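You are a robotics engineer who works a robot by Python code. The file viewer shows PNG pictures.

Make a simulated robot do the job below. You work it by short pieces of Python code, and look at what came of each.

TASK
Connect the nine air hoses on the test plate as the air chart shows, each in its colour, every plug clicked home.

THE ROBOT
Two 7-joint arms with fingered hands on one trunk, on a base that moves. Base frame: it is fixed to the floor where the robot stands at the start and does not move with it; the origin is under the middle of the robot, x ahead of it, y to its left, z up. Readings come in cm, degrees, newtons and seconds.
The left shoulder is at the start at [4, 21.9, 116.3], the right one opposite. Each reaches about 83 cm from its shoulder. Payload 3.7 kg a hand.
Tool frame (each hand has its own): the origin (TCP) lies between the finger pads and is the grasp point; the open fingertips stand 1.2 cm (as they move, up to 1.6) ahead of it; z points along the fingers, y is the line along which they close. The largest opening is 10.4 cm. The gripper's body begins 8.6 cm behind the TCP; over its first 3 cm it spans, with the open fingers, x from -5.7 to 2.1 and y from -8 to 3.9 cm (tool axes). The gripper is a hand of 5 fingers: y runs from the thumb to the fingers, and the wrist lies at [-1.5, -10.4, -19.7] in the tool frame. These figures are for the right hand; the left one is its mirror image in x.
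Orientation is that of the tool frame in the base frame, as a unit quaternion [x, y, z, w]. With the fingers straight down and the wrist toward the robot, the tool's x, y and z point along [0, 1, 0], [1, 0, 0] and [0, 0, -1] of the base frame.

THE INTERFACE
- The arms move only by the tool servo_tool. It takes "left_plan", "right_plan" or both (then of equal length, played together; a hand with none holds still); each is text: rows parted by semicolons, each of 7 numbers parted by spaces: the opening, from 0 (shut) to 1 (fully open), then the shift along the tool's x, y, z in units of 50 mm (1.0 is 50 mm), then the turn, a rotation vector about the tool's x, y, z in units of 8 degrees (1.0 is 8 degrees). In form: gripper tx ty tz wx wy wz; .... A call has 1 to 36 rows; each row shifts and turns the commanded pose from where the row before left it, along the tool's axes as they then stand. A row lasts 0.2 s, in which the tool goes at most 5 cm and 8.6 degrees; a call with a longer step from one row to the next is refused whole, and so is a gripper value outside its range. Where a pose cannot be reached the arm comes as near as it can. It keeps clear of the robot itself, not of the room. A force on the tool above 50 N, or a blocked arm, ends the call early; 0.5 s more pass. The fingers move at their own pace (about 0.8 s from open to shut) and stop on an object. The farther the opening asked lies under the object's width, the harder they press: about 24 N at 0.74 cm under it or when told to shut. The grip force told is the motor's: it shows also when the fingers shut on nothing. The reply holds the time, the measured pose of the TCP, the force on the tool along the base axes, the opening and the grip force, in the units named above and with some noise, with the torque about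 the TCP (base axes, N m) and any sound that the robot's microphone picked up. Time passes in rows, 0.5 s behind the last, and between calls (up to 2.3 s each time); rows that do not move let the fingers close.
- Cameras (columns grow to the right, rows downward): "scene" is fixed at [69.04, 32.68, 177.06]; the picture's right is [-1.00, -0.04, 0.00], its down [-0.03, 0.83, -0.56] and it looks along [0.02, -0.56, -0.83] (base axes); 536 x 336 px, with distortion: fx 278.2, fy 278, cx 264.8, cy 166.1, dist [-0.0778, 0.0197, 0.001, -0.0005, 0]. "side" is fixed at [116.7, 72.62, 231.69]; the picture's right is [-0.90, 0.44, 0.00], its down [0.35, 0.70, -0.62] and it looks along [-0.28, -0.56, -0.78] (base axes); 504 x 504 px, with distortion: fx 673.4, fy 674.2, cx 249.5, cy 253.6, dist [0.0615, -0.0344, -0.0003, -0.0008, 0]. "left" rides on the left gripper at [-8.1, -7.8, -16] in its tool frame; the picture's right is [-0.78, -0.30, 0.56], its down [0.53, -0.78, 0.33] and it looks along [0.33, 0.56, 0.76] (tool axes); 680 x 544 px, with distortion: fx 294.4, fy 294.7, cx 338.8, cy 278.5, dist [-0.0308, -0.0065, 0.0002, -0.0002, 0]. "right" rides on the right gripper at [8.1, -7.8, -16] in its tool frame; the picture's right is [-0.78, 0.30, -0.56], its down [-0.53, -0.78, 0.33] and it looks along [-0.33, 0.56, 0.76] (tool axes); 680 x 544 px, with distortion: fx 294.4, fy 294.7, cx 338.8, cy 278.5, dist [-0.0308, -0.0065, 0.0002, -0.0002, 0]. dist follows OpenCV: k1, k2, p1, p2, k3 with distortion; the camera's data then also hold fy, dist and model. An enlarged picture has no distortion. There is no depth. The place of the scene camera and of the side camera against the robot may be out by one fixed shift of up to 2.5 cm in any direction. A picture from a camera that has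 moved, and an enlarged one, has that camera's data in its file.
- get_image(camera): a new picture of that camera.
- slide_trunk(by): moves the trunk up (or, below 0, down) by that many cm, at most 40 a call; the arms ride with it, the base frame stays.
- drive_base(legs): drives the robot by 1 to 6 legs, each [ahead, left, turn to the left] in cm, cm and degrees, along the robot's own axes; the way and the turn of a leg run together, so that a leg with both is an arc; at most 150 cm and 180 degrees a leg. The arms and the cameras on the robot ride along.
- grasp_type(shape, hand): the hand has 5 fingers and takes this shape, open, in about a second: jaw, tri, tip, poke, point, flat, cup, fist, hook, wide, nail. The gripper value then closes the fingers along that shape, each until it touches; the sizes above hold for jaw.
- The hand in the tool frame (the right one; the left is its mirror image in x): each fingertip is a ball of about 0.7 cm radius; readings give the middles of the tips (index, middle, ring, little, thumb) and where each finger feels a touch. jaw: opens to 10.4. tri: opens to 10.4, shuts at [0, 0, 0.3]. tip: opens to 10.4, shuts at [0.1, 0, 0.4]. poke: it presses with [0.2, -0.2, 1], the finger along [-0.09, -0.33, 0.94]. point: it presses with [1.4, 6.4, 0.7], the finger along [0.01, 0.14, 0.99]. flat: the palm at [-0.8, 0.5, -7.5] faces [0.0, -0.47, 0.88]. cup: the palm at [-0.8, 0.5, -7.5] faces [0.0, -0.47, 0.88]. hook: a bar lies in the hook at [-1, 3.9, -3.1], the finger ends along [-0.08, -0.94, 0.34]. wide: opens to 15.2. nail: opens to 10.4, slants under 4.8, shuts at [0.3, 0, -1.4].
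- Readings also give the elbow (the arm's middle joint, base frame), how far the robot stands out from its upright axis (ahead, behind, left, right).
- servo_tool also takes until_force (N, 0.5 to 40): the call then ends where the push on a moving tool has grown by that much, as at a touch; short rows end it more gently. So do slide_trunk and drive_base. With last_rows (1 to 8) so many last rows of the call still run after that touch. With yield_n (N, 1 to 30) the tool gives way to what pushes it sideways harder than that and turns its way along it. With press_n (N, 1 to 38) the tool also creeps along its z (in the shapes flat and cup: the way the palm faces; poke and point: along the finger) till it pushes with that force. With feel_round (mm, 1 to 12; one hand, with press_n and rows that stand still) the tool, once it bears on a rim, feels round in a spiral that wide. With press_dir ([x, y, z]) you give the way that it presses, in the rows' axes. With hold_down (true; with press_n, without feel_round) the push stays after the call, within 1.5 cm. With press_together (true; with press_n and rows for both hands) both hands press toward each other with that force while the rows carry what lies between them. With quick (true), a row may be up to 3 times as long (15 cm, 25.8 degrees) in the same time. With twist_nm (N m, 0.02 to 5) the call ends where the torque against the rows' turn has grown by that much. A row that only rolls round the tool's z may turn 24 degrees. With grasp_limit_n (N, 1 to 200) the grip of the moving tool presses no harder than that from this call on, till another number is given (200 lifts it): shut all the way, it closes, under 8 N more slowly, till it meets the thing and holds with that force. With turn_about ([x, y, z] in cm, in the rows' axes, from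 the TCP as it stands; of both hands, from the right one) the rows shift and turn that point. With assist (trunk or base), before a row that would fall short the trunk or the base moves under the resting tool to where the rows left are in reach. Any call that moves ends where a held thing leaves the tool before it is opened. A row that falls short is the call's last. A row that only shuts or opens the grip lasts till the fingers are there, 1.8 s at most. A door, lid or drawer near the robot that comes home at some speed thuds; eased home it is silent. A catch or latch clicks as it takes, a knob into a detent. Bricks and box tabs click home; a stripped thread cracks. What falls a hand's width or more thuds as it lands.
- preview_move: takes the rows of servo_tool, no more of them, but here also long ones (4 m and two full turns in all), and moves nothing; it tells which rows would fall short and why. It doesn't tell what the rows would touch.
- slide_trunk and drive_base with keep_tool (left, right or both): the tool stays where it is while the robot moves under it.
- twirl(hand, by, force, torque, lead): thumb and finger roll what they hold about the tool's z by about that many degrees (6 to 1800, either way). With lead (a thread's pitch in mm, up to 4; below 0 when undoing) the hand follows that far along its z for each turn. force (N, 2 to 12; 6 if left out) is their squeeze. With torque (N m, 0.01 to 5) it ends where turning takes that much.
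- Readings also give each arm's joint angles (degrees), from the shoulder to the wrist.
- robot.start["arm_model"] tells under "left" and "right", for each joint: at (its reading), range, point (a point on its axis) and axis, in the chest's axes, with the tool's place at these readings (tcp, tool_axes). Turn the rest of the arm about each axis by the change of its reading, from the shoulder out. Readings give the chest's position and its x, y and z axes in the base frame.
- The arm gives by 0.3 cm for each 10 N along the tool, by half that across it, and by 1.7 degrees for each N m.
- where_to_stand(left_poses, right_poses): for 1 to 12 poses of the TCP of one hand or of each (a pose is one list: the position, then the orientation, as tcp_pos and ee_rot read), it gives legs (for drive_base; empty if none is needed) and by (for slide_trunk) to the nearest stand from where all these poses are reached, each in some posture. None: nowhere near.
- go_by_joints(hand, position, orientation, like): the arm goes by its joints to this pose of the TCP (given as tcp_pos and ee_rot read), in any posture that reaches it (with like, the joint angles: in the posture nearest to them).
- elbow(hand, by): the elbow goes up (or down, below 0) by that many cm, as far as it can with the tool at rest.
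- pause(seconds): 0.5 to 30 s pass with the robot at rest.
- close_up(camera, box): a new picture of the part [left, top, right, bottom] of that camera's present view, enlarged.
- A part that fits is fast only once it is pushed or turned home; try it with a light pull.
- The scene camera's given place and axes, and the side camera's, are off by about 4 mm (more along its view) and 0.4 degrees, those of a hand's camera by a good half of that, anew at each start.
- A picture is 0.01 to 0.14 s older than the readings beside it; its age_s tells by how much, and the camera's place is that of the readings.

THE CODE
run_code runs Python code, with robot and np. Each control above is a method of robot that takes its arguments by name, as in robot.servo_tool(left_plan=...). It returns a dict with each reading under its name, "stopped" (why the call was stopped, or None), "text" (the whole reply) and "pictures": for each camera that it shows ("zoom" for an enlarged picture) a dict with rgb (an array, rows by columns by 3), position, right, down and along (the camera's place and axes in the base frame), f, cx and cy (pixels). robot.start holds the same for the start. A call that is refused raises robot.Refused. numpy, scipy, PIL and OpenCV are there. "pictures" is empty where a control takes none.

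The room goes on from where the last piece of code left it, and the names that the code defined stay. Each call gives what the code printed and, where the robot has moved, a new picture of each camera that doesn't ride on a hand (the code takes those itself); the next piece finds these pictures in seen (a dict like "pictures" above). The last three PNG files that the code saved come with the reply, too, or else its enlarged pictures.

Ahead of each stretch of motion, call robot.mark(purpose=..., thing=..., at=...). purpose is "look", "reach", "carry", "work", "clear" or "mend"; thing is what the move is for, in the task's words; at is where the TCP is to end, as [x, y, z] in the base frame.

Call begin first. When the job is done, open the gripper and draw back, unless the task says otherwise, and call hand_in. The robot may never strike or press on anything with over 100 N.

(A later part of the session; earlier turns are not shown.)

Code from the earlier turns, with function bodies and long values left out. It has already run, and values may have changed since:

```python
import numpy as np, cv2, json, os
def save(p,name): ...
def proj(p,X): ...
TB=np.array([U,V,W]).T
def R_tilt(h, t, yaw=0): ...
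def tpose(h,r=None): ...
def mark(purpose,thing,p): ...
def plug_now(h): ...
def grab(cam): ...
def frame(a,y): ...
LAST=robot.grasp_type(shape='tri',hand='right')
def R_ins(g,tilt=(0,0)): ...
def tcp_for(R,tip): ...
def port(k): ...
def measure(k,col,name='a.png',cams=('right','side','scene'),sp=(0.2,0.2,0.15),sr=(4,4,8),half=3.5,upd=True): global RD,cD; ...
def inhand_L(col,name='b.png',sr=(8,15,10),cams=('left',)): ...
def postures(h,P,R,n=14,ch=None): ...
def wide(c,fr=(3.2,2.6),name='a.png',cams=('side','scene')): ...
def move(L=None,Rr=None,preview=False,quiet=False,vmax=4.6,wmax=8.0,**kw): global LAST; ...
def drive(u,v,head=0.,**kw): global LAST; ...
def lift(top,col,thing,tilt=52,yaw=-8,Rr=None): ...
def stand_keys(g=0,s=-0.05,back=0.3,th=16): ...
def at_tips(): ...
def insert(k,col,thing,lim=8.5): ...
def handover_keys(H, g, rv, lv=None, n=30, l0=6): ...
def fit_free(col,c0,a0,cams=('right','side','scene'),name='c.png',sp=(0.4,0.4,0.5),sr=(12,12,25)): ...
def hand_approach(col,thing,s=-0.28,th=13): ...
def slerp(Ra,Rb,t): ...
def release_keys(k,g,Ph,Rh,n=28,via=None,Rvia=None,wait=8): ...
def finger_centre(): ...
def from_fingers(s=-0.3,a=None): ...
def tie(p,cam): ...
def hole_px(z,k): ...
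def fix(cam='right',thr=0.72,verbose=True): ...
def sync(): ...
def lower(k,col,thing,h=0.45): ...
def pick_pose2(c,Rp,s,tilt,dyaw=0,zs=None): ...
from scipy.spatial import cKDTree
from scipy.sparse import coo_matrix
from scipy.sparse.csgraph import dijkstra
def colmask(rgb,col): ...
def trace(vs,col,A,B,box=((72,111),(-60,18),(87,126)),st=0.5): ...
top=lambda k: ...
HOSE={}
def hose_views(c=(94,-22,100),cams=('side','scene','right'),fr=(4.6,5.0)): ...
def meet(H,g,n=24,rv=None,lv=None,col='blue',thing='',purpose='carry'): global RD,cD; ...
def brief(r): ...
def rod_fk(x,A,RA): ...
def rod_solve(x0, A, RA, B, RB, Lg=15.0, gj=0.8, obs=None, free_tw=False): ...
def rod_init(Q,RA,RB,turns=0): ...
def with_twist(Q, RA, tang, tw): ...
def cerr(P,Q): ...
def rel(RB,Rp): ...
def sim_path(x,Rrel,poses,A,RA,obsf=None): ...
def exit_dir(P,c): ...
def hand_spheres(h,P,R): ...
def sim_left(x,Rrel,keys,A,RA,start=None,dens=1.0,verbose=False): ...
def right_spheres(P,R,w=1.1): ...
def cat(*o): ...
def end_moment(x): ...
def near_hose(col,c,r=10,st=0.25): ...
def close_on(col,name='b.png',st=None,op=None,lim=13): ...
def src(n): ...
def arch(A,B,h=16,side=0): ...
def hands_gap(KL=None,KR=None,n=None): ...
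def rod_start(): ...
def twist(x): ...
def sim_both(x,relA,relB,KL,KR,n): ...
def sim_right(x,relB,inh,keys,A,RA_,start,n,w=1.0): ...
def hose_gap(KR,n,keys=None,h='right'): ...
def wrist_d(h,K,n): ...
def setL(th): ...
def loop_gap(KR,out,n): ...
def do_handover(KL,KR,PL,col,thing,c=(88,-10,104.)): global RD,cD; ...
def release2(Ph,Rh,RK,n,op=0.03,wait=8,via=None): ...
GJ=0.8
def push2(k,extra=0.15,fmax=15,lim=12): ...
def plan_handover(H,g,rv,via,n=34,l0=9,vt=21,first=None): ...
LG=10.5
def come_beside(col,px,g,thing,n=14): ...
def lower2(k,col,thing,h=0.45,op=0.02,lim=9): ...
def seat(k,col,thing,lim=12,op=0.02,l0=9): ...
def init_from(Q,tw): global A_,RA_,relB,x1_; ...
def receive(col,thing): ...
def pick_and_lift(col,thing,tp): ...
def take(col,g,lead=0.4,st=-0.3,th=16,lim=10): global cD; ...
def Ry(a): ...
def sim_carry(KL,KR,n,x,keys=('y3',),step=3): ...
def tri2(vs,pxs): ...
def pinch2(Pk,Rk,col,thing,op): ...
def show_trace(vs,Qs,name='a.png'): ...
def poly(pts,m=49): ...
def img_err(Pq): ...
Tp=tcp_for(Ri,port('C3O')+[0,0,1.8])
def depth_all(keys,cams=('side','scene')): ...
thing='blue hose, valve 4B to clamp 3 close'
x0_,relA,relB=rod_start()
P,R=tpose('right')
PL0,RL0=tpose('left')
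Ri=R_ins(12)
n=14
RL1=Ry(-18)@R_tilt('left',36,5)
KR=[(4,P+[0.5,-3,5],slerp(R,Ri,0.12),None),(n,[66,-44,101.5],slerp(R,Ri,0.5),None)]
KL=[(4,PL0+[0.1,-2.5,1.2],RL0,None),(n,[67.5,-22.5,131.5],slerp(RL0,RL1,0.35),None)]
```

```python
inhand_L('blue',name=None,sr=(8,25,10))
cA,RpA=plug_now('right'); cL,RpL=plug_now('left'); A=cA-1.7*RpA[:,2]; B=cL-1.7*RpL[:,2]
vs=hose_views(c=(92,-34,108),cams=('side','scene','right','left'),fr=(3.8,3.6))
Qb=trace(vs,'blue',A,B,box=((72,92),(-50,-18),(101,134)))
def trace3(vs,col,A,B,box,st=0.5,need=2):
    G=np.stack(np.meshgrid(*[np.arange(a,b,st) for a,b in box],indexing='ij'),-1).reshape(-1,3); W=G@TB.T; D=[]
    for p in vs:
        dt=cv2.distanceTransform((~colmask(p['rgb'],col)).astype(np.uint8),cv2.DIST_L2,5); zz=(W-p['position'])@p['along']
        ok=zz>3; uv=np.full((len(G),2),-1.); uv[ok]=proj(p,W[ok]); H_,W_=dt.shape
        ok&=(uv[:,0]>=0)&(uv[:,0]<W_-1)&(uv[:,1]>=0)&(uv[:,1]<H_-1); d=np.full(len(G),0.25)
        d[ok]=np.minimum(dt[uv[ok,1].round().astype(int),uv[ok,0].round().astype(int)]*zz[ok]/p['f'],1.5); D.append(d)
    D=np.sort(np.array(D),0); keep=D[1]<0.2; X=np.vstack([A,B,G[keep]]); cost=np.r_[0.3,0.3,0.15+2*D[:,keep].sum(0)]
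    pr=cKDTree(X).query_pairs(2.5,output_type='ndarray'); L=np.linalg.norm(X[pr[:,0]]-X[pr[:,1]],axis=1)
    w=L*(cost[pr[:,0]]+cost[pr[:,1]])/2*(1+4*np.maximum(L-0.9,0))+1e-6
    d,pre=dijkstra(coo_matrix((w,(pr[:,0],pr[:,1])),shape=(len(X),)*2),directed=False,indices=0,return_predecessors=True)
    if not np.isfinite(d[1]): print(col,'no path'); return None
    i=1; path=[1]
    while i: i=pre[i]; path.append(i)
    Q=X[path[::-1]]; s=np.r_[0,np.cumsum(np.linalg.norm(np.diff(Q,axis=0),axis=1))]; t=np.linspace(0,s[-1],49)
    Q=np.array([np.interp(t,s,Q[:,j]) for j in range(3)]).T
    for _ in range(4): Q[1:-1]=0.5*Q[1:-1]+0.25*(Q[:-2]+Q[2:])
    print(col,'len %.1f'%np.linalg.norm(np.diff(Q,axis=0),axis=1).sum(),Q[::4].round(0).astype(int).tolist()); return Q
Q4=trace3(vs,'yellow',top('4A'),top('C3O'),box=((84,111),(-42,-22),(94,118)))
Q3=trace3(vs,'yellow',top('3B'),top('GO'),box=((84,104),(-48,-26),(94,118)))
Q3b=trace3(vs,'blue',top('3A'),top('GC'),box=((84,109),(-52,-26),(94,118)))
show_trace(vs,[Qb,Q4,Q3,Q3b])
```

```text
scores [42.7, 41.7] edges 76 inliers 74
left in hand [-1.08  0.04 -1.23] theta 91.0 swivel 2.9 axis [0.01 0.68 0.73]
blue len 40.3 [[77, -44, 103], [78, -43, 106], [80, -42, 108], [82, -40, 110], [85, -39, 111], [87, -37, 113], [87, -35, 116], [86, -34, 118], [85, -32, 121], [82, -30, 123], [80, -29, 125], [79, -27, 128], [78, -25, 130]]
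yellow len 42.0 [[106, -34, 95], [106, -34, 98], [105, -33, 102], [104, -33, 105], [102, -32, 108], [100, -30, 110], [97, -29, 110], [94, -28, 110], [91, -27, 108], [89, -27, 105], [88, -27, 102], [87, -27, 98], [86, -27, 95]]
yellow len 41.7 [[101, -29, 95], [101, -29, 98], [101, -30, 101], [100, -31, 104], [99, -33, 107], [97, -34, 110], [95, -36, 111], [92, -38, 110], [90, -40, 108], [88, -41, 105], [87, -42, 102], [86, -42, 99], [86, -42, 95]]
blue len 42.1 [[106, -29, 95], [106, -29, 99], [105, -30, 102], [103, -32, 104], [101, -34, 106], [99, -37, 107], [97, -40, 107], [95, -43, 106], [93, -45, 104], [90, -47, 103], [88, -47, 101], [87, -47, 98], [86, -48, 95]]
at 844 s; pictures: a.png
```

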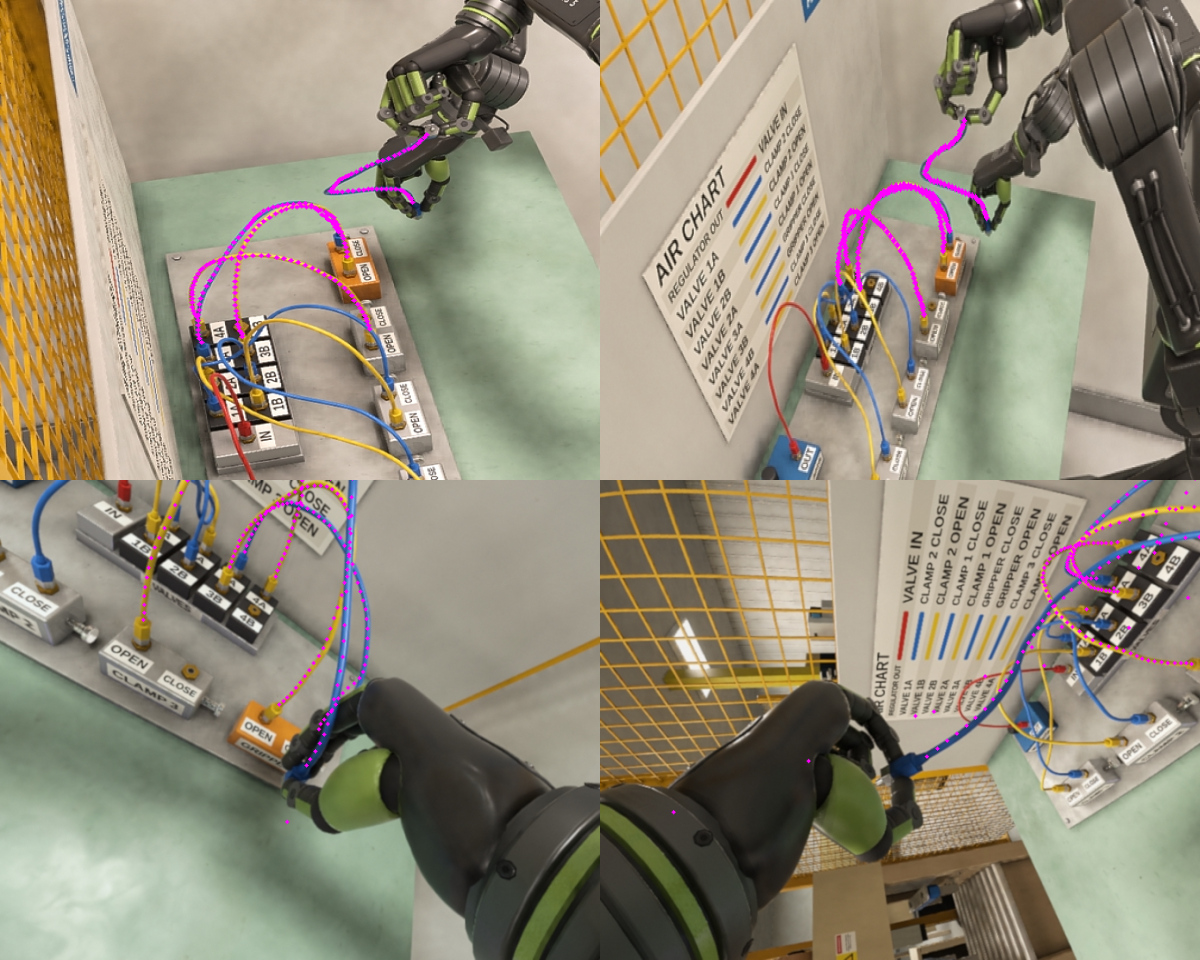

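```python
HOSE['y4']=Q4; HOSE['y3']=Q3; HOSE['b3']=Q3b
k='4B'
for g in (0,10,20,30,40):
    Ri=R_ins(g); T=tcp_for(Ri,port(k)+[0,0,-1.0])
    for w in (1.0,2.5):
        C,rad=right_spheres(T,Ri,w); o={}
        for h in('y3','b3','y4'):
            D=np.linalg.norm(C[:-3,None]-HOSE[h][None],axis=2)-rad[:-3,None]-0.3; i,j=np.unravel_index(D.argmin(),D.shape); o[h]=(round(float(D.min()),1),int(i),HOSE[h][j].round().tolist())
        Dp=np.linalg.norm(C[:-3,None]-(port('4A')+np.outer(np.linspace(0.5,2.5,5),[0,0,1]))[None],axis=2)-rad[:-3,None]-0.92
        print(g,w,o,'4A plug %.1f'%Dp.min())
    print('   ',[(p[0],p[2].tolist()) for p in postures('right',T,Ri,n=6)[:2]])
```

```text
0 1.0 {'y3': (-2.1, 28, [91.0, -39.0, 109.0]), 'b3': (-1.2, 27, [97.0, -40.0, 107.0]), 'y4': (0.9, 3, [106.0, -34.0, 98.0])} 4A plug 1.8
0 2.5 {'y3': (-2.1, 28, [91.0, -39.0, 109.0]), 'b3': (-1.2, 27, [97.0, -40.0, 107.0]), 'y4': (0.3, 3, [106.0, -34.0, 98.0])} 4A plug 1.2
    [(49, [65.0, -59.0, 111.0]), (37, [67.0, -60.0, 118.0])]
10 1.0 {'y3': (-1.1, 29, [90.0, -40.0, 109.0]), 'b3': (-2.1, 27, [96.0, -41.0, 107.0]), 'y4': (0.8, 3, [106.0, -34.0, 98.0])} 4A plug 1.5
10 2.5 {'y3': (-1.1, 29, [90.0, -40.0, 109.0]), 'b3': (-2.1, 27, [96.0, -41.0, 107.0]), 'y4': (0.1, 3, [106.0, -34.0, 98.0])} 4A plug 0.9
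    [(51, [66.0, -60.0, 113.0]), (49, [65.0, -60.0, 111.0])]
20 1.0 {'y3': (0.4, 29, [90.0, -40.0, 109.0]), 'b3': (-2.0, 27, [96.0, -41.0, 106.0]), 'y4': (0.8, 8, [106.0, -34.0, 98.0])} 4A plug 1.3
20 2.5 {'y3': (0.4, 29, [90.0, -40.0, 109.0]), 'b3': (-2.0, 27, [96.0, -41.0, 106.0]), 'y4': (0.2, 8, [106.0, -34.0, 98.0])} 4A plug 0.7
    [(49, [66.0, -59.0, 111.0]), (49, [66.0, -60.0, 112.0])]
30 1.0 {'y3': (2.4, 29, [90.0, -40.0, 109.0]), 'b3': (-1.5, 28, [95.0, -43.0, 106.0]), 'y4': (0.4, 8, [106.0, -34.0, 98.0])} 4A plug 1.2
30 2.5 {'y3': (2.4, 29, [90.0, -40.0, 109.0]), 'b3': (-1.5, 28, [95.0, -43.0, 106.0]), 'y4': (-0.3, 8, [106.0, -34.0, 98.0])} 4A plug 0.6
    [(46, [66.0, -58.0, 111.0]), (46, [66.0, -58.0, 111.0])]
40 1.0 {'y3': (2.9, 1, [101.0, -29.0, 96.0]), 'b3': (-0.5, 28, [95.0, -43.0, 106.0]), 'y4': (0.2, 8, [106.0, -34.0, 98.0])} 4A plug 1.2
40 2.5 {'y3': (2.6, 0, [101.0, -29.0, 95.0]), 'b3': (-0.5, 28, [95.0, -43.0, 106.0]), 'y4': (-0.4, 9, [105.0, -34.0, 100.0])} 4A plug 0.8
    [(41, [67.0, -55.0, 111.0]), (27, [68.0, -57.0, 119.0])]
at 844 s; pictures: none, as the robot has not moved
```

```python
best=None
RA0=frame(-RpA[:,2],[1,0,0])
for tw in (-150,-100,-50,0,50,100,150):
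    x,RB_=with_twist(Qb,RA0,RpL[:,2],tw); x,Pq=rod_solve(x,A,RA0,B,RB_,LG,GJ,obs=tuple(s[:-3] for s in right_spheres(*tpose('right'),0.9))); e=cerr(Pq,Qb); print(tw,round(e,2),Pq[2::3].round().astype(int).tolist())
    if best is None or e<best[0]: best=(e,x,RB_)
x0_=best[1]; relA=RpA.T@RA0; relB=RpL.T@best[2]
P,R=tpose('right'); PL0,RL0=tpose('left'); Ri=R_ins(20); n=26
RL1=Ry(-18)@R_tilt('left',36,5)
KR=[(9,[86,-55,104.5],slerp(R,Ri,0.3),None),(17,[98,-54,102],slerp(R,Ri,0.8),None),(n,[101.5,-44.5,97.6],Ri,None)]
KL=[(9,[83,-28,132],slerp(RL0,RL1,0.3),None),(17,[88,-27.5,130],slerp(RL0,RL1,0.7),None),(n,[90.5,-22.5,128],RL1,None)]
xe,_=sim_carry(KL,KR,n,x0_,keys=('y3','b3','y4'),step=2)
print(hands_gap(KL,KR).min(),hose_gap(KR,n,keys=('y3','b3','y4')),wrist_d('left',KL,n).max(),wrist_d('right',KR,n).max())
print(move(L=KL,Rr=KR,preview=True))
```

```text
-150 6.24 [[76, -40, 107], [75, -32, 108], [77, -26, 113], [79, -27, 122], [78, -25, 130]]
-100 5.27 [[78, -40, 107], [79, -31, 107], [81, -26, 113], [80, -27, 122], [78, -25, 130]]
-50 3.96 [[79, -41, 107], [83, -33, 108], [84, -27, 114], [80, -27, 122], [78, -25, 130]]
0 3.48 [[80, -41, 107], [85, -34, 108], [84, -28, 114], [80, -27, 122], [78, -25, 130]]
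50 3.32 [[80, -41, 107], [85, -34, 109], [84, -28, 114], [80, -27, 122], [78, -25, 130]]
100 3.28 [[80, -42, 107], [85, -35, 109], [83, -28, 114], [79, -27, 122], [78, -25, 130]]
150 3.31 [[80, -42, 107], [85, -35, 109], [83, -28, 114], [79, -27, 122], [78, -25, 130]]
[ 77. -46. 102.] d 37 {'y3': 5.0, 'b3': 10.6, 'y4': 7.9} [[81, -43, 107], [85, -36, 109], [84, -29, 114], [80, -28, 122], [78, -26, 131]]
[ 79. -49. 103.] d 38 {'y3': 3.6, 'b3': 9.1, 'y4': 8.8} [[82, -46, 108], [87, -39, 110], [85, -31, 114], [81, -30, 122], [79, -28, 131]]
[ 82. -52. 104.] d 38 {'y3': 3.1, 'b3': 8.2, 'y4': 10.3} [[85, -49, 109], [89, -42, 111], [86, -34, 115], [82, -32, 123], [81, -29, 131]]
[ 85. -55. 104.] d 39 {'y3': 3.4, 'b3': 7.6, 'y4': 11.2} [[87, -52, 110], [91, -44, 112], [88, -36, 115], [84, -34, 123], [82, -31, 131]]
[ 87. -55. 104.] d 39 {'y3': 3.2, 'b3': 7.0, 'y4': 10.8} [[90, -52, 110], [93, -44, 112], [90, -36, 115], [85, -34, 123], [84, -31, 131]]
[ 91. -55. 104.] d 39 {'y3': 2.9, 'b3': 5.9, 'y4': 10.0} [[93, -52, 110], [95, -44, 112], [91, -36, 115], [87, -34, 123], [85, -31, 131]]
[ 94. -55. 103.] d 39 {'y3': 2.8, 'b3': 5.0, 'y4': 9.1} [[96, -52, 109], [97, -43, 112], [93, -36, 115], [88, -34, 122], [87, -31, 130]]
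[ 97. -54. 102.] d 40 {'y3': 2.9, 'b3': 4.5, 'y4': 8.5} [[99, -51, 109], [99, -43, 111], [94, -36, 114], [90, -34, 122], [88, -31, 129]]
[ 99. -54. 102.] d 40 {'y3': 2.8, 'b3': 4.3, 'y4': 7.7} [[100, -51, 108], [100, -42, 111], [95, -36, 114], [91, -34, 121], [89, -30, 129]]
[100. -51. 100.] d 40 {'y3': 2.4, 'b3': 3.7, 'y4': 5.8} [[101, -49, 107], [101, -40, 110], [96, -34, 113], [92, -33, 121], [89, -29, 128]]
[101. -48.  99.] d 39 {'y3': 2.7, 'b3': 3.5, 'y4': 3.4} [[102, -46, 106], [103, -38, 109], [97, -32, 113], [92, -31, 120], [90, -27, 128]]
[101. -46.  98.] d 39 {'y3': 3.6, 'b3': 3.4, 'y4': 1.6} [[103, -44, 105], [104, -36, 108], [98, -30, 113], [93, -29, 120], [91, -26, 128]]
[102. -44.  98.] d 39 {'y3': 4.1, 'b3': 3.5, 'y4': 1.3} [[103, -42, 104], [104, -35, 108], [99, -29, 113], [94, -29, 120], [91, -25, 127]]
9.5 {'y3': (np.float64(6.2), 2), 'b3': (np.float64(3.1), 26), 'y4': (np.float64(8.7), 26)} 57.0 54.0
26 rows: every row is in reach
True
at 844 s; pictures: scene, side
```

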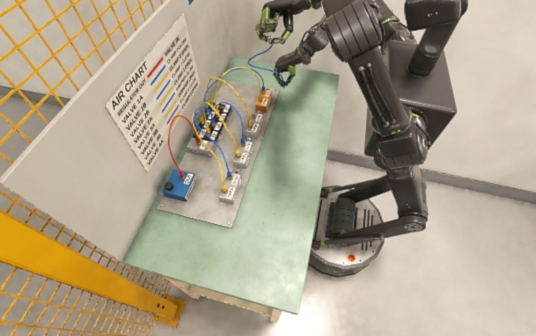

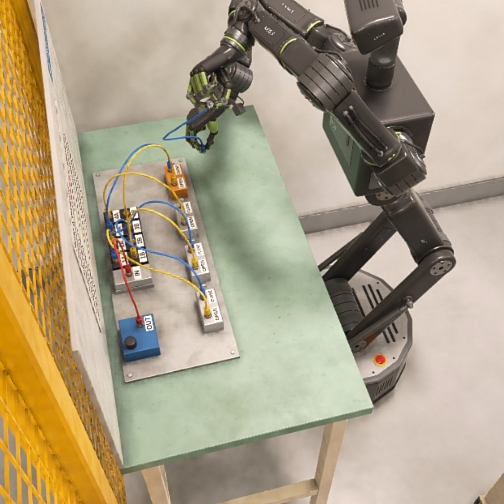

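```python
mark('carry',thing,KR[-1][1]); move(L=KL,Rr=KR); fix(thr=0.6); measure('4B','blue'); save(grab('right'),'b.png'); wide((96,-35,106),fr=(4.6,3.6),name='c.png')
```

```text
t=849.1 stopped=None
 l P[ 90.62 -22.48 127.92] e[ 17.1  32.5 -21.3] F[0.3 0.7 0. ] w=0.67 gf=24.3 q[ 122   -2  -98   71   60 -107   58]
 r P[101.74 -44.59  97.48] e[21.4 14.  -6.9] F[-0.7 -0.  -0.3] w=0.74 gf=8.4 q[  91   36 -107   62  115  -32   -2]
  | left_touch: [[-0.34, 0.69, -1.52], -, -, -, [-0.38, -0.91, -1.44]]
  | right_touch: [[0.57, 0.63, 0.08], [-0.46, 0.91, 0.66], -, -, [0.29, -0.47, 0.29]]
  elbows [ 65.  -7. 139.] [ 65. -64. 122.]
  off target {'left': array([ 0.12,  0.02, -0.08]), 'right': array([ 0.24, -0.09, -0.12])}
fix right [0.01 0.04 0.02] raw-cam [-0.03 -0.    0.01] {'4B': (0.87, 0.01)}
scores [40.7, 40.5] edges 138 inliers 116
axis [-0.01 -0.   -1.  ] in hand [-0.06  0.25  0.6 ] [-0.24 -0.13  0.96] tip-port [ 0.99 -9.97  2.66]
at 849 s; pictures: scene, side, a.png, b.png, c.png
```

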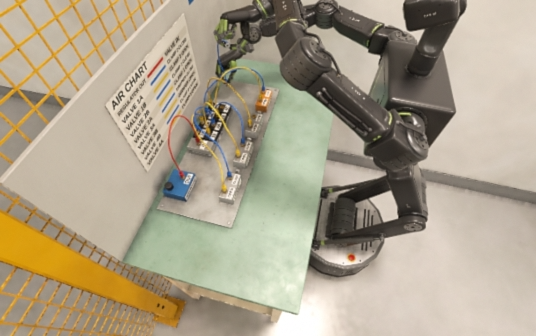

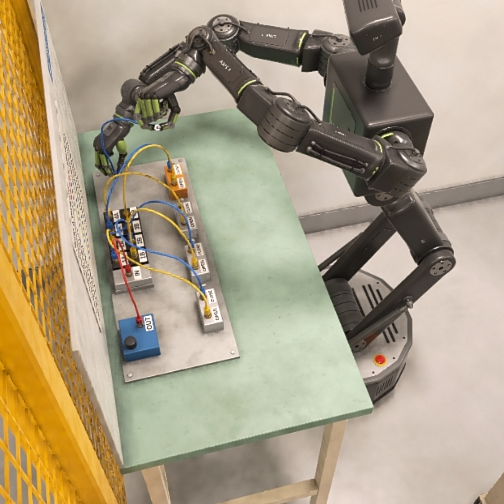

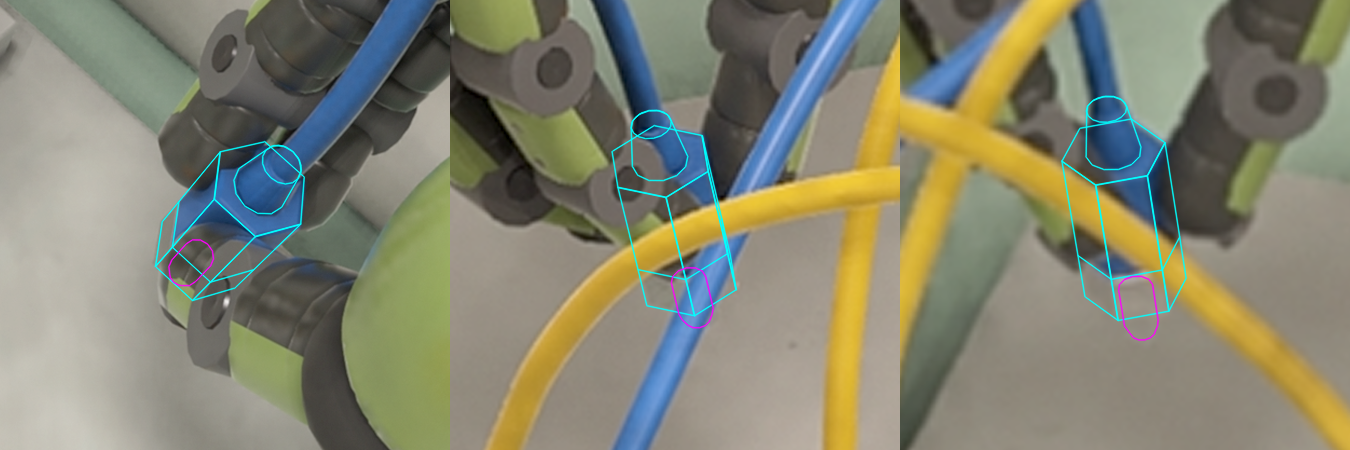

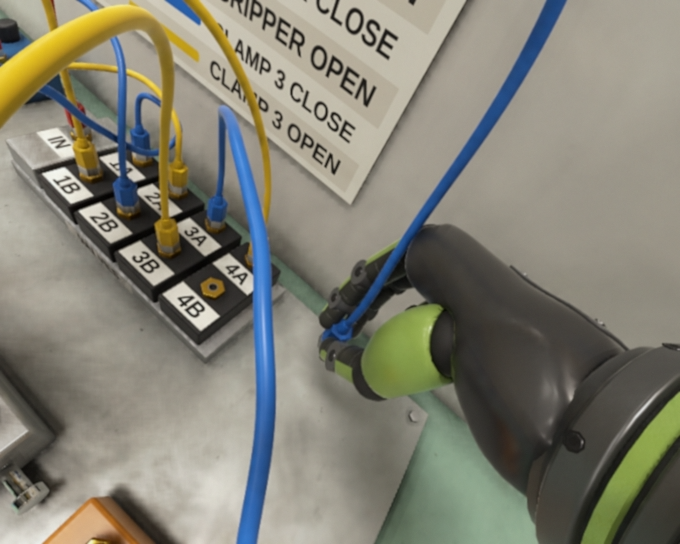

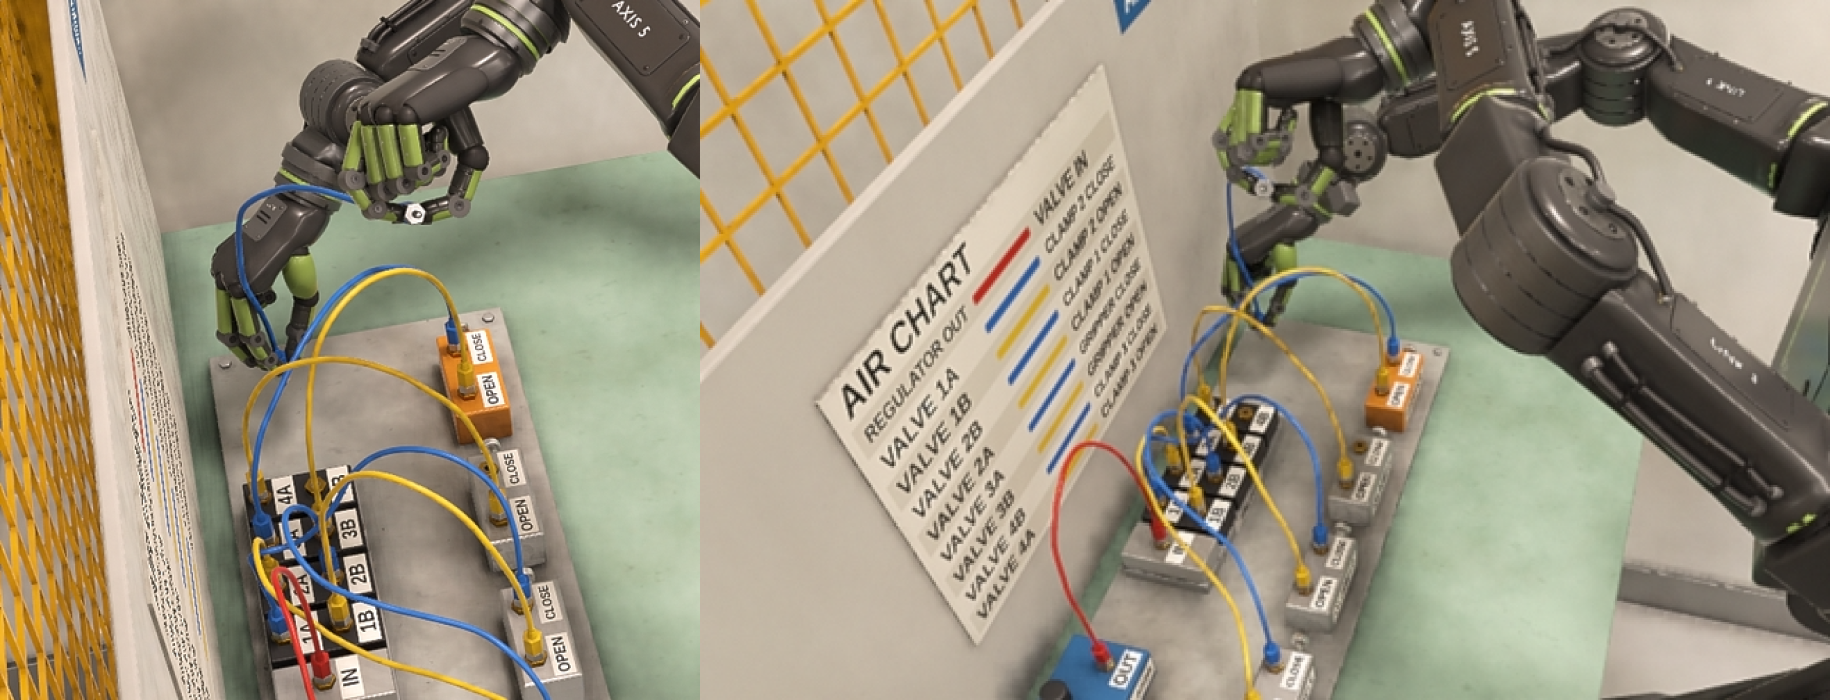

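```python
inhand_L('blue',name=None,sr=(8,25,10))
cA,RpA=plug_now('right'); cL,RpL=plug_now('left'); A=cA-1.7*RpA[:,2]; B=cL-1.7*RpL[:,2]
vs=hose_views(c=(97,-36,112),cams=('side','scene','right','left'),fr=(4.6,4.2))
Qb=trace3(vs,'blue',A,B,box=((86,111),(-52,-20),(98,131))); show_trace(vs,[Qb])
best=None; RA0=frame(-RpA[:,2],[1,0,0])
for tw in (-150,-75,0,75,150):
    x,RB_=with_twist(Qb,RA0,RpL[:,2],tw); x,Pq=rod_solve(x,A,RA0,B,RB_,LG,GJ,obs=tuple(s[:-3] for s in right_spheres(*tpose('right'),0.9))); e=cerr(Pq,Qb); print(tw,round(e,2),Pq[2::3].round().astype(int).tolist())
    if best is None or e<best[0]: best=(e,x,RB_)
xe=best[1]; relA=RpA.T@RA0; relB=RpL.T@best[2]
P,R=tpose('right'); PL0,RL0=tpose('left'); Ri=R_ins(20); Tp=tcp_for(Ri,port('4B')+[0,0,1.8]); n=16
KR=[(n,Tp,Ri,None)]
for PLt in ([86,-16,125.5],[82,-21,126],[80,-25,127]):
    KL=[(n,PLt,RL0,None)]
    x3,_=sim_carry(KL,KR,n,xe,keys=('y3','b3','y4'),step=8); print(hands_gap(KL,KR).min(),hose_gap(KR,n,keys=('y3','b3','y4')),wrist_d('left',KL,n)[-1])
```

```text
scores [42.7, 42.2] edges 75 inliers 71
left in hand [-1.03  0.07 -1.2 ] theta 89.7 swivel 3.0 axis [-0.2   0.81  0.55]
blue no path
Traceback (most recent call last):
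  File "code337", line 7, in <module>
    x,RB_=with_twist(Qb,RA0,RpL[:,2],tw); x,Pq=rod_solve(x,A,RA0,B,RB_,LG,GJ,obs=tuple(s[:-3] for s in right_spheres(*tpose('right'),0.9))); e=cerr(Pq,Qb); print(tw,round(e,2),Pq[2::3].round().astype(int).tolist())
          ~~~~~~~~~~^^^^^^^^^^^^^^^^^^^^
  File "code185", line 32, in with_twist
    X,R=rod_init(Q,RA,frame(tang,[0.3,0.2,0.9])); out=[]; acc=np.eye(3); dz=Rz(tw/(NS+1))
        ~~~~~~~~^^^^^^^^^^^^^^^^^^^^^^^^^^^^^^^^
  File "code185", line 25, in rod_init
    s=np.r_[0,np.cumsum(np.linalg.norm(np.diff(Q,axis=0),axis=1))]; t=np.linspace(0,s[-1],NS+1); P=np.array([np.interp(t,s,Q[:,j]) for j in range(3)]).T
                                       ~~~~~~~^^^^^^^^^^
ValueError: diff requires input that is at least one dimensional
at 849 s; pictures: a.png
```

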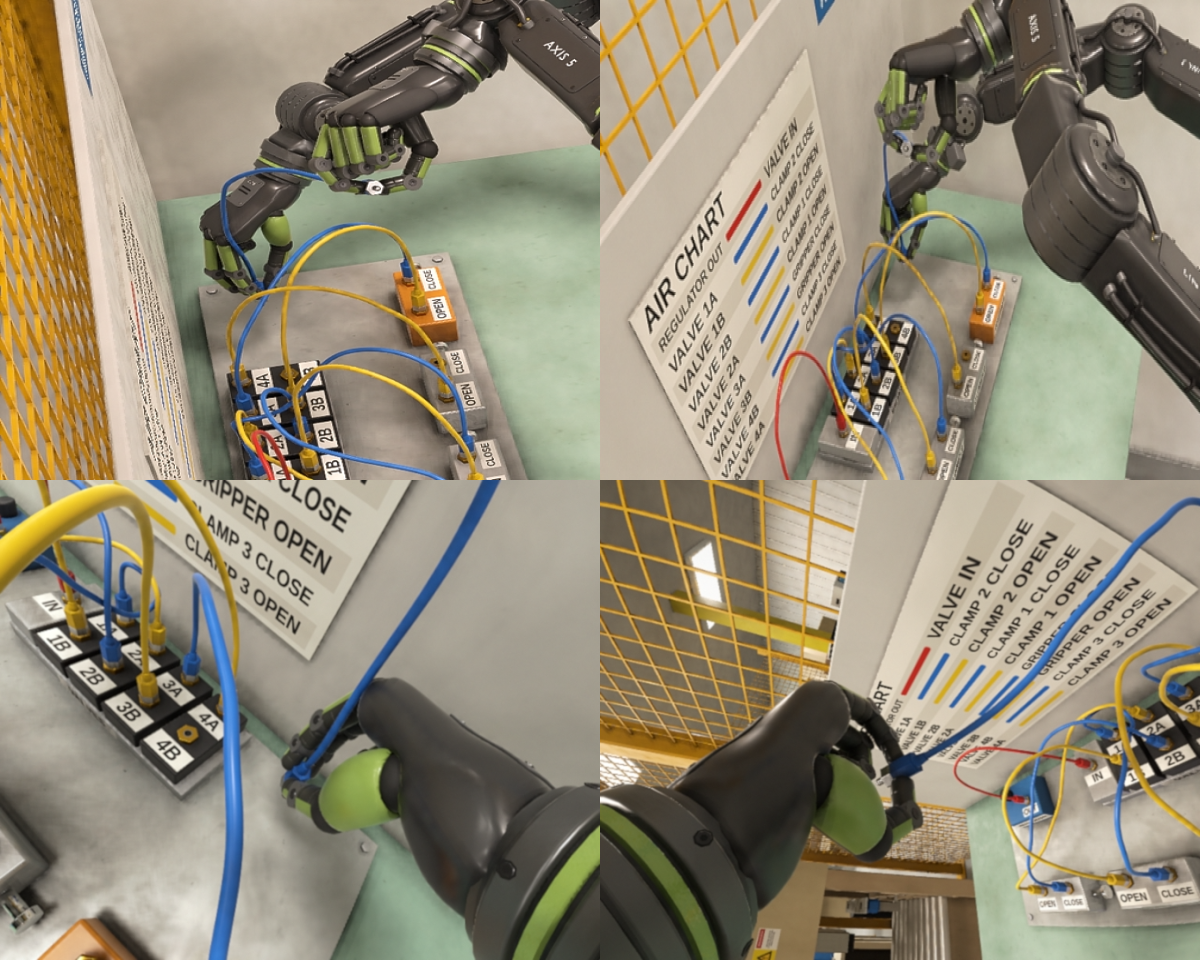

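```python
Qb=trace(vs,'blue',A,B,box=((86,111),(-52,-20),(98,131)))
if Qb is None: Qb=poly([A,[103,-44,103],[104.5,-42.5,108],[104,-40,114],[100,-36,119],[95,-31,123],B])
show_trace(vs,[Qb])
best=None; RA0=frame(-RpA[:,2],[1,0,0])
for tw in (-150,-75,0,75,150):
    x,RB_=with_twist(Qb,RA0,RpL[:,2],tw); x,Pq=rod_solve(x,A,RA0,B,RB_,LG,GJ,obs=tuple(s[:-3] for s in right_spheres(*tpose('right'),0.9))); e=cerr(Pq,Qb); print(tw,round(e,2),Pq[2::3].round().astype(int).tolist())
    if best is None or e<best[0]: best=(e,x,RB_)
xe=best[1]; relA=RpA.T@RA0; relB=RpL.T@best[2]
P,R=tpose('right'); PL0,RL0=tpose('left'); Ri=R_ins(20); Tp=tcp_for(Ri,port('4B')+[0,0,1.8]); n=16
KR=[(n,Tp,Ri,None)]
for PLt in ([86,-16,125.5],[82,-21,126],[80,-25,127]):
    KL=[(n,PLt,RL0,None)]
    x3,_=sim_carry(KL,KR,n,xe,keys=('y3','b3','y4'),step=8); print(hands_gap(KL,KR).min(),hose_gap(KR,n,keys=('y3','b3','y4')),wrist_d('left',KL,n)[-1])
```

```text
blue no path
-150 5.9 [[100, -45, 104], [94, -44, 110], [90, -38, 115], [91, -32, 121], [91, -25, 127]]
-75 5.88 [[100, -45, 104], [94, -44, 110], [90, -39, 115], [91, -32, 121], [91, -25, 127]]
0 1.15 [[103, -44, 105], [105, -42, 113], [101, -38, 120], [95, -32, 123], [91, -25, 127]]
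75 1.34 [[103, -44, 105], [106, -40, 112], [102, -34, 117], [95, -30, 122], [91, -25, 127]]
150 4.7 [[103, -42, 104], [103, -34, 108], [98, -29, 112], [93, -29, 120], [91, -25, 127]]
[101. -40.  97.] d 38 {'y3': 7.2, 'b3': 4.6, 'y4': 6.1} [[102, -39, 104], [102, -39, 113], [96, -36, 119], [91, -30, 122], [89, -22, 126]]
[101. -35.  97.] d 37 {'y3': 2.7, 'b3': 2.8, 'y4': 4.8} [[99, -35, 103], [92, -36, 108], [86, -32, 113], [86, -26, 119], [86, -19, 125]]
17.8 {'y3': (np.float64(1.1), 16), 'b3': (np.float64(-1.9), 16), 'y4': (np.float64(0.6), 16)} 46.0
[101. -40.  97.] d 38 {'y3': 0.5, 'b3': 0.9, 'y4': 6.9} [[99, -40, 104], [92, -40, 108], [86, -37, 113], [86, -31, 120], [87, -25, 126]]
[101. -35.  97.] d 37 {'y3': 2.5, 'b3': 3.2, 'y4': 4.8} [[99, -35, 103], [91, -37, 107], [84, -36, 112], [82, -30, 119], [82, -24, 125]]
17.6 {'y3': (np.float64(1.1), 16), 'b3': (np.float64(-1.9), 16), 'y4': (np.float64(0.6), 16)} 47.0
[101. -40.  97.] d 38 {'y3': 1.8, 'b3': 0.6, 'y4': 6.9} [[99, -40, 104], [92, -42, 108], [86, -39, 114], [85, -33, 121], [86, -27, 127]]
[101. -35.  97.] d 38 {'y3': 1.8, 'b3': 3.1, 'y4': 4.8} [[99, -35, 103], [91, -38, 107], [84, -38, 113], [81, -34, 120], [80, -28, 126]]
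17.1 {'y3': (np.float64(1.1), 16), 'b3': (np.float64(-1.9), 16), 'y4': (np.float64(0.6), 16)} 49.0
at 849 s; pictures: a.png
```

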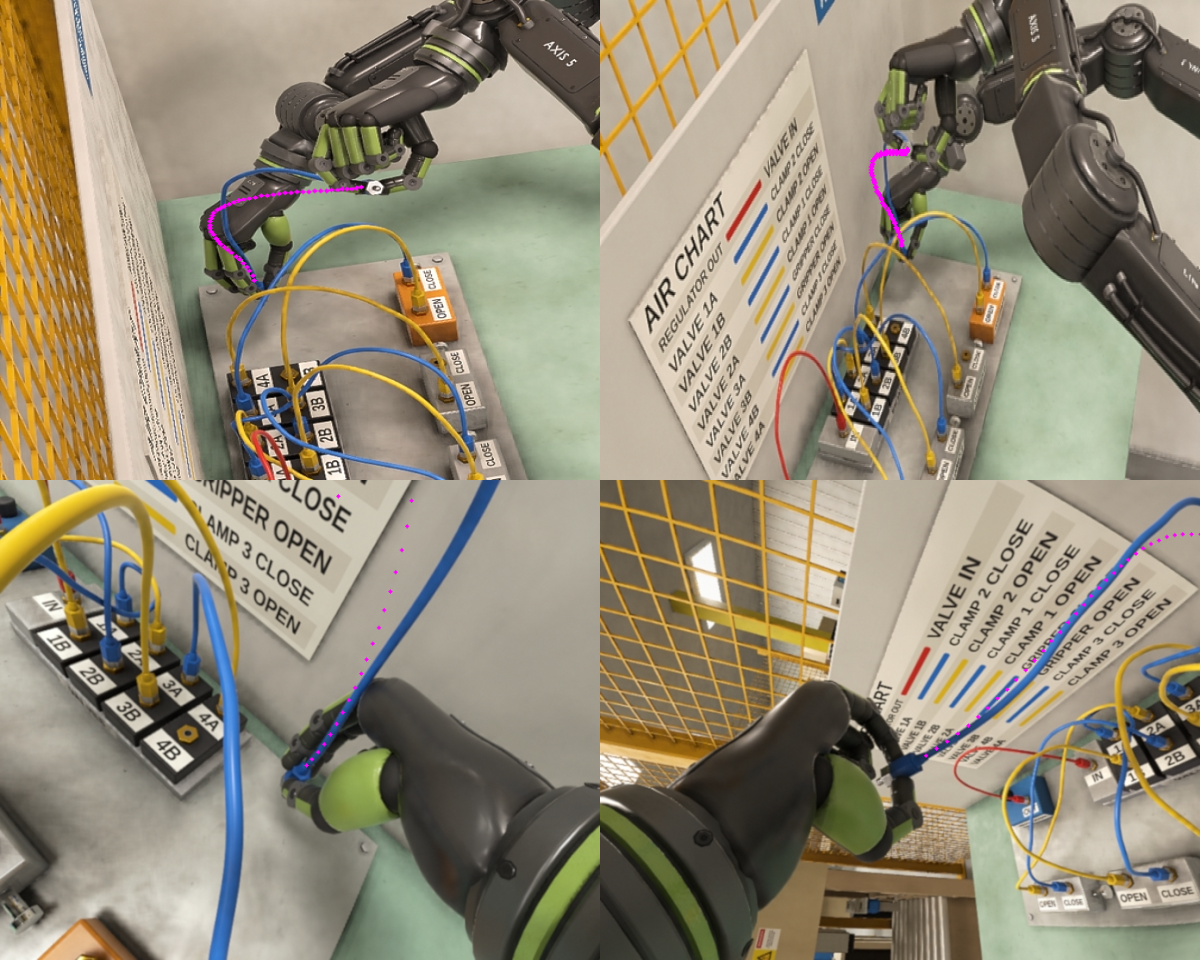

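```python
n=14; KR=[(n,Tp,Ri,None)]; KL=[(n,[87.5,-16,126],RL0,None)]
if move(L=KL,Rr=KR,preview=True):
    mark('carry',thing,Tp); move(L=KL,Rr=KR,until_force=6); fix(thr=0.6); measure('4B','blue'); save(grab('right'),'b.png'); wide((96,-32,104),fr=(5.6,4.6),name='c.png')
```

```text
14 rows: every row is in reach
t=854.1 stopped=None
 l P[ 87.5  -15.93 125.83] e[ 17.1  32.6 -21.4] F[-0.6 -0.5  0.5] w=0.67 gf=24.4 q[ 128   11 -104   92   66 -105   68]
 r P[100.43 -34.7   96.64] e[22.1 14.1 -7.7] F[ 0.4  0.4 -0.4] w=0.53 gf=3.1 q[  96   26 -119   68  104  -22   22]
  | left_touch: [[-0.44, 0.59, -1.46], -, -, -, [-0.43, -0.79, -1.45]]
  | right_touch: [[0.62, 0.72, 0.28], [-0.46, 0.74, 0.51], -, -, [0.17, -0.53, 0.43]]
  elbows [ 64.   0. 141.] [ 67. -60. 124.]
  off target {'left': array([-0.  ,  0.07, -0.17]), 'right': array([-0.28, -0.1 , -0.  ])}
no ports
scores [67.2, 66.9] edges 146 inliers 121
axis [-0.01  0.07 -1.  ] in hand [-0.01  0.26  0.67] [-0.17 -0.11  0.98] tip-port [-0.3   0.16  1.75]
at 854 s; pictures: scene, side, a.png, b.png, c.png
```

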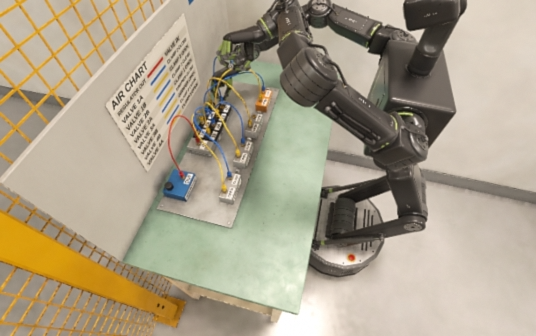

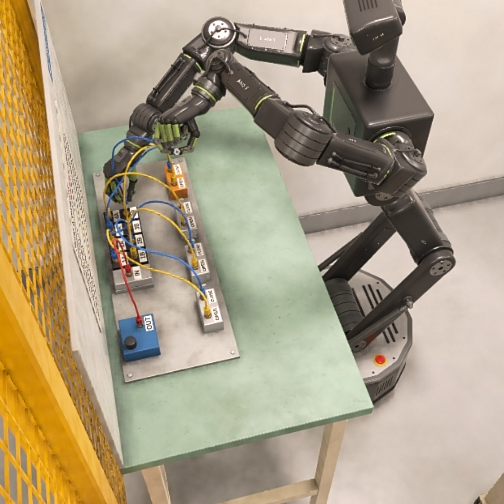

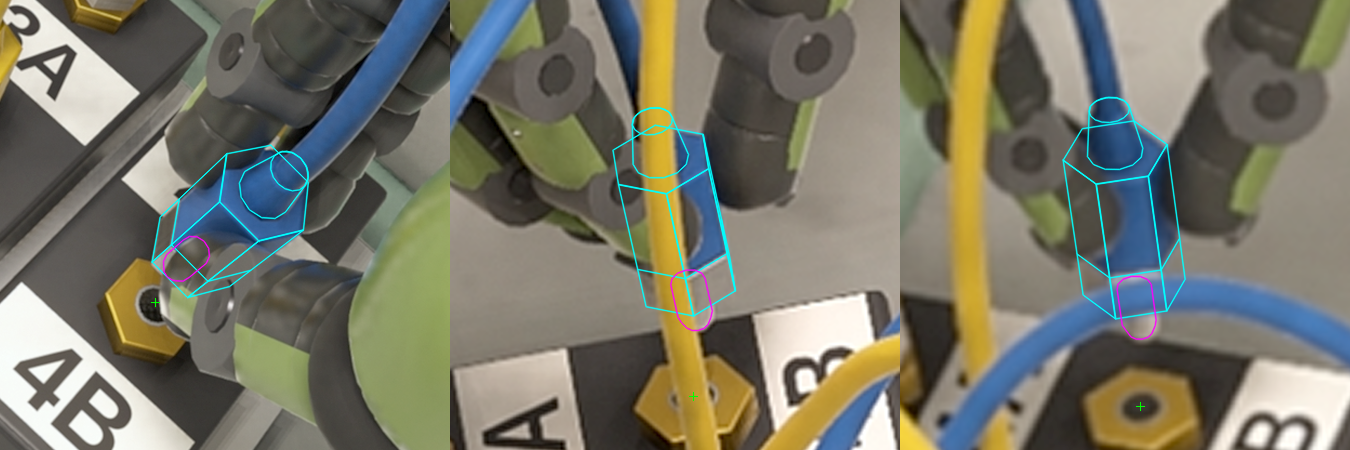

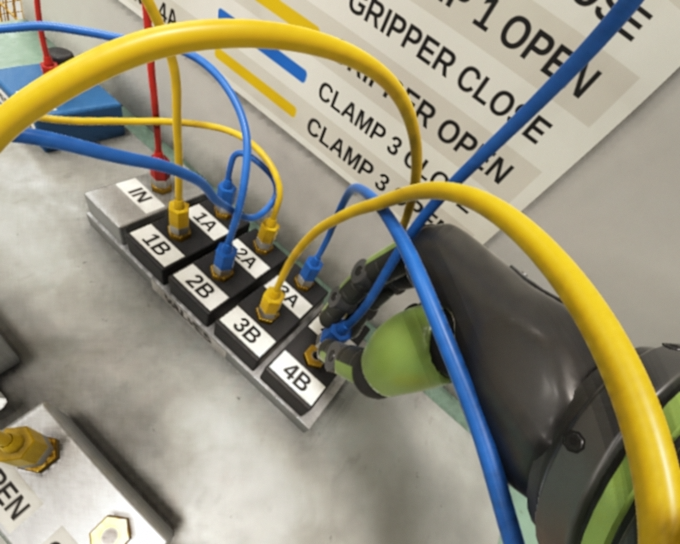

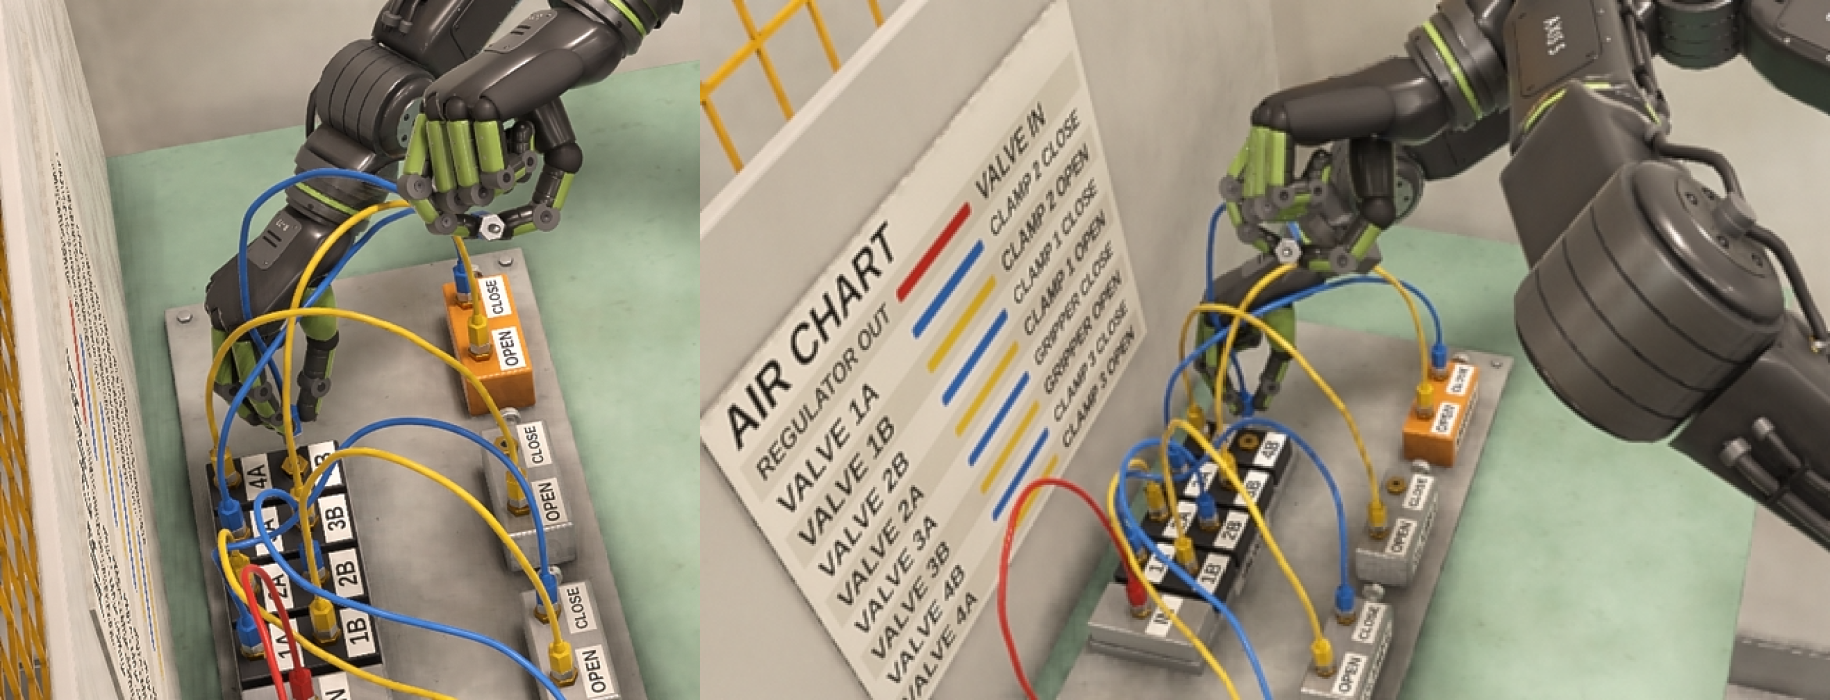

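```python
seat('4B','blue',thing,op=0.0,l0=6)
```

```text
no ports
scores [67.5, 67.4] edges 148 inliers 124
axis [-0.    0.02 -1.  ] in hand [-0.02  0.28  0.64] [-0.15 -0.11  0.98] tip-port [0.13 0.1  0.35]
grip 0.77 4.0 [ 0.92  0.82  0.42 -0.94  1.1   0.34  0.07 -1.11  0.24]
err [0.13 0.1  0.35] [-0.07 -0.63 -2.  ]
t=858.7 stopped=None
 l P[ 87.39 -15.93 125.92] e[ 17.1  32.4 -21.3] F[-0.3  0.9 -0.4] w=0.67 gf=24.2 q[ 128   11 -104   92   66 -105   68]
 r P[100.8  -34.57  94.09] e[22.   9.8 -7.1] F[ 0.8  0.5 11.2] w=0.73 gf=12.4 q[  96   23 -123   66   98  -20   28]
  | left_touch: [[-0.46, 0.7, -1.48], -, -, -, [-0.43, -0.84, -1.38]]
  | right_touch: [[0.59, 0.72, 0.28], [-0.55, 0.88, 0.75], -, -, [0.12, -0.2, 0.31]]
  elbows [ 64.   0. 141.] [ 68. -58. 124.]
  off target {'right': array([0.22, 0.09, 1.17])}
[ 0.94  0.8   0.34 -1.02  1.15  0.36  0.11 -0.79  0.08]
snap False
scores [50.8, 50.8] edges 135 inliers 109
axis [-0.11 -0.04 -0.99] in hand [-0.07  0.41  0.53] [-0.16 -0.24  0.96] tip-port [-0.04 -0.08 -0.65]
at 859 s; pictures: scene, side, a.png, b.png, c.png
```

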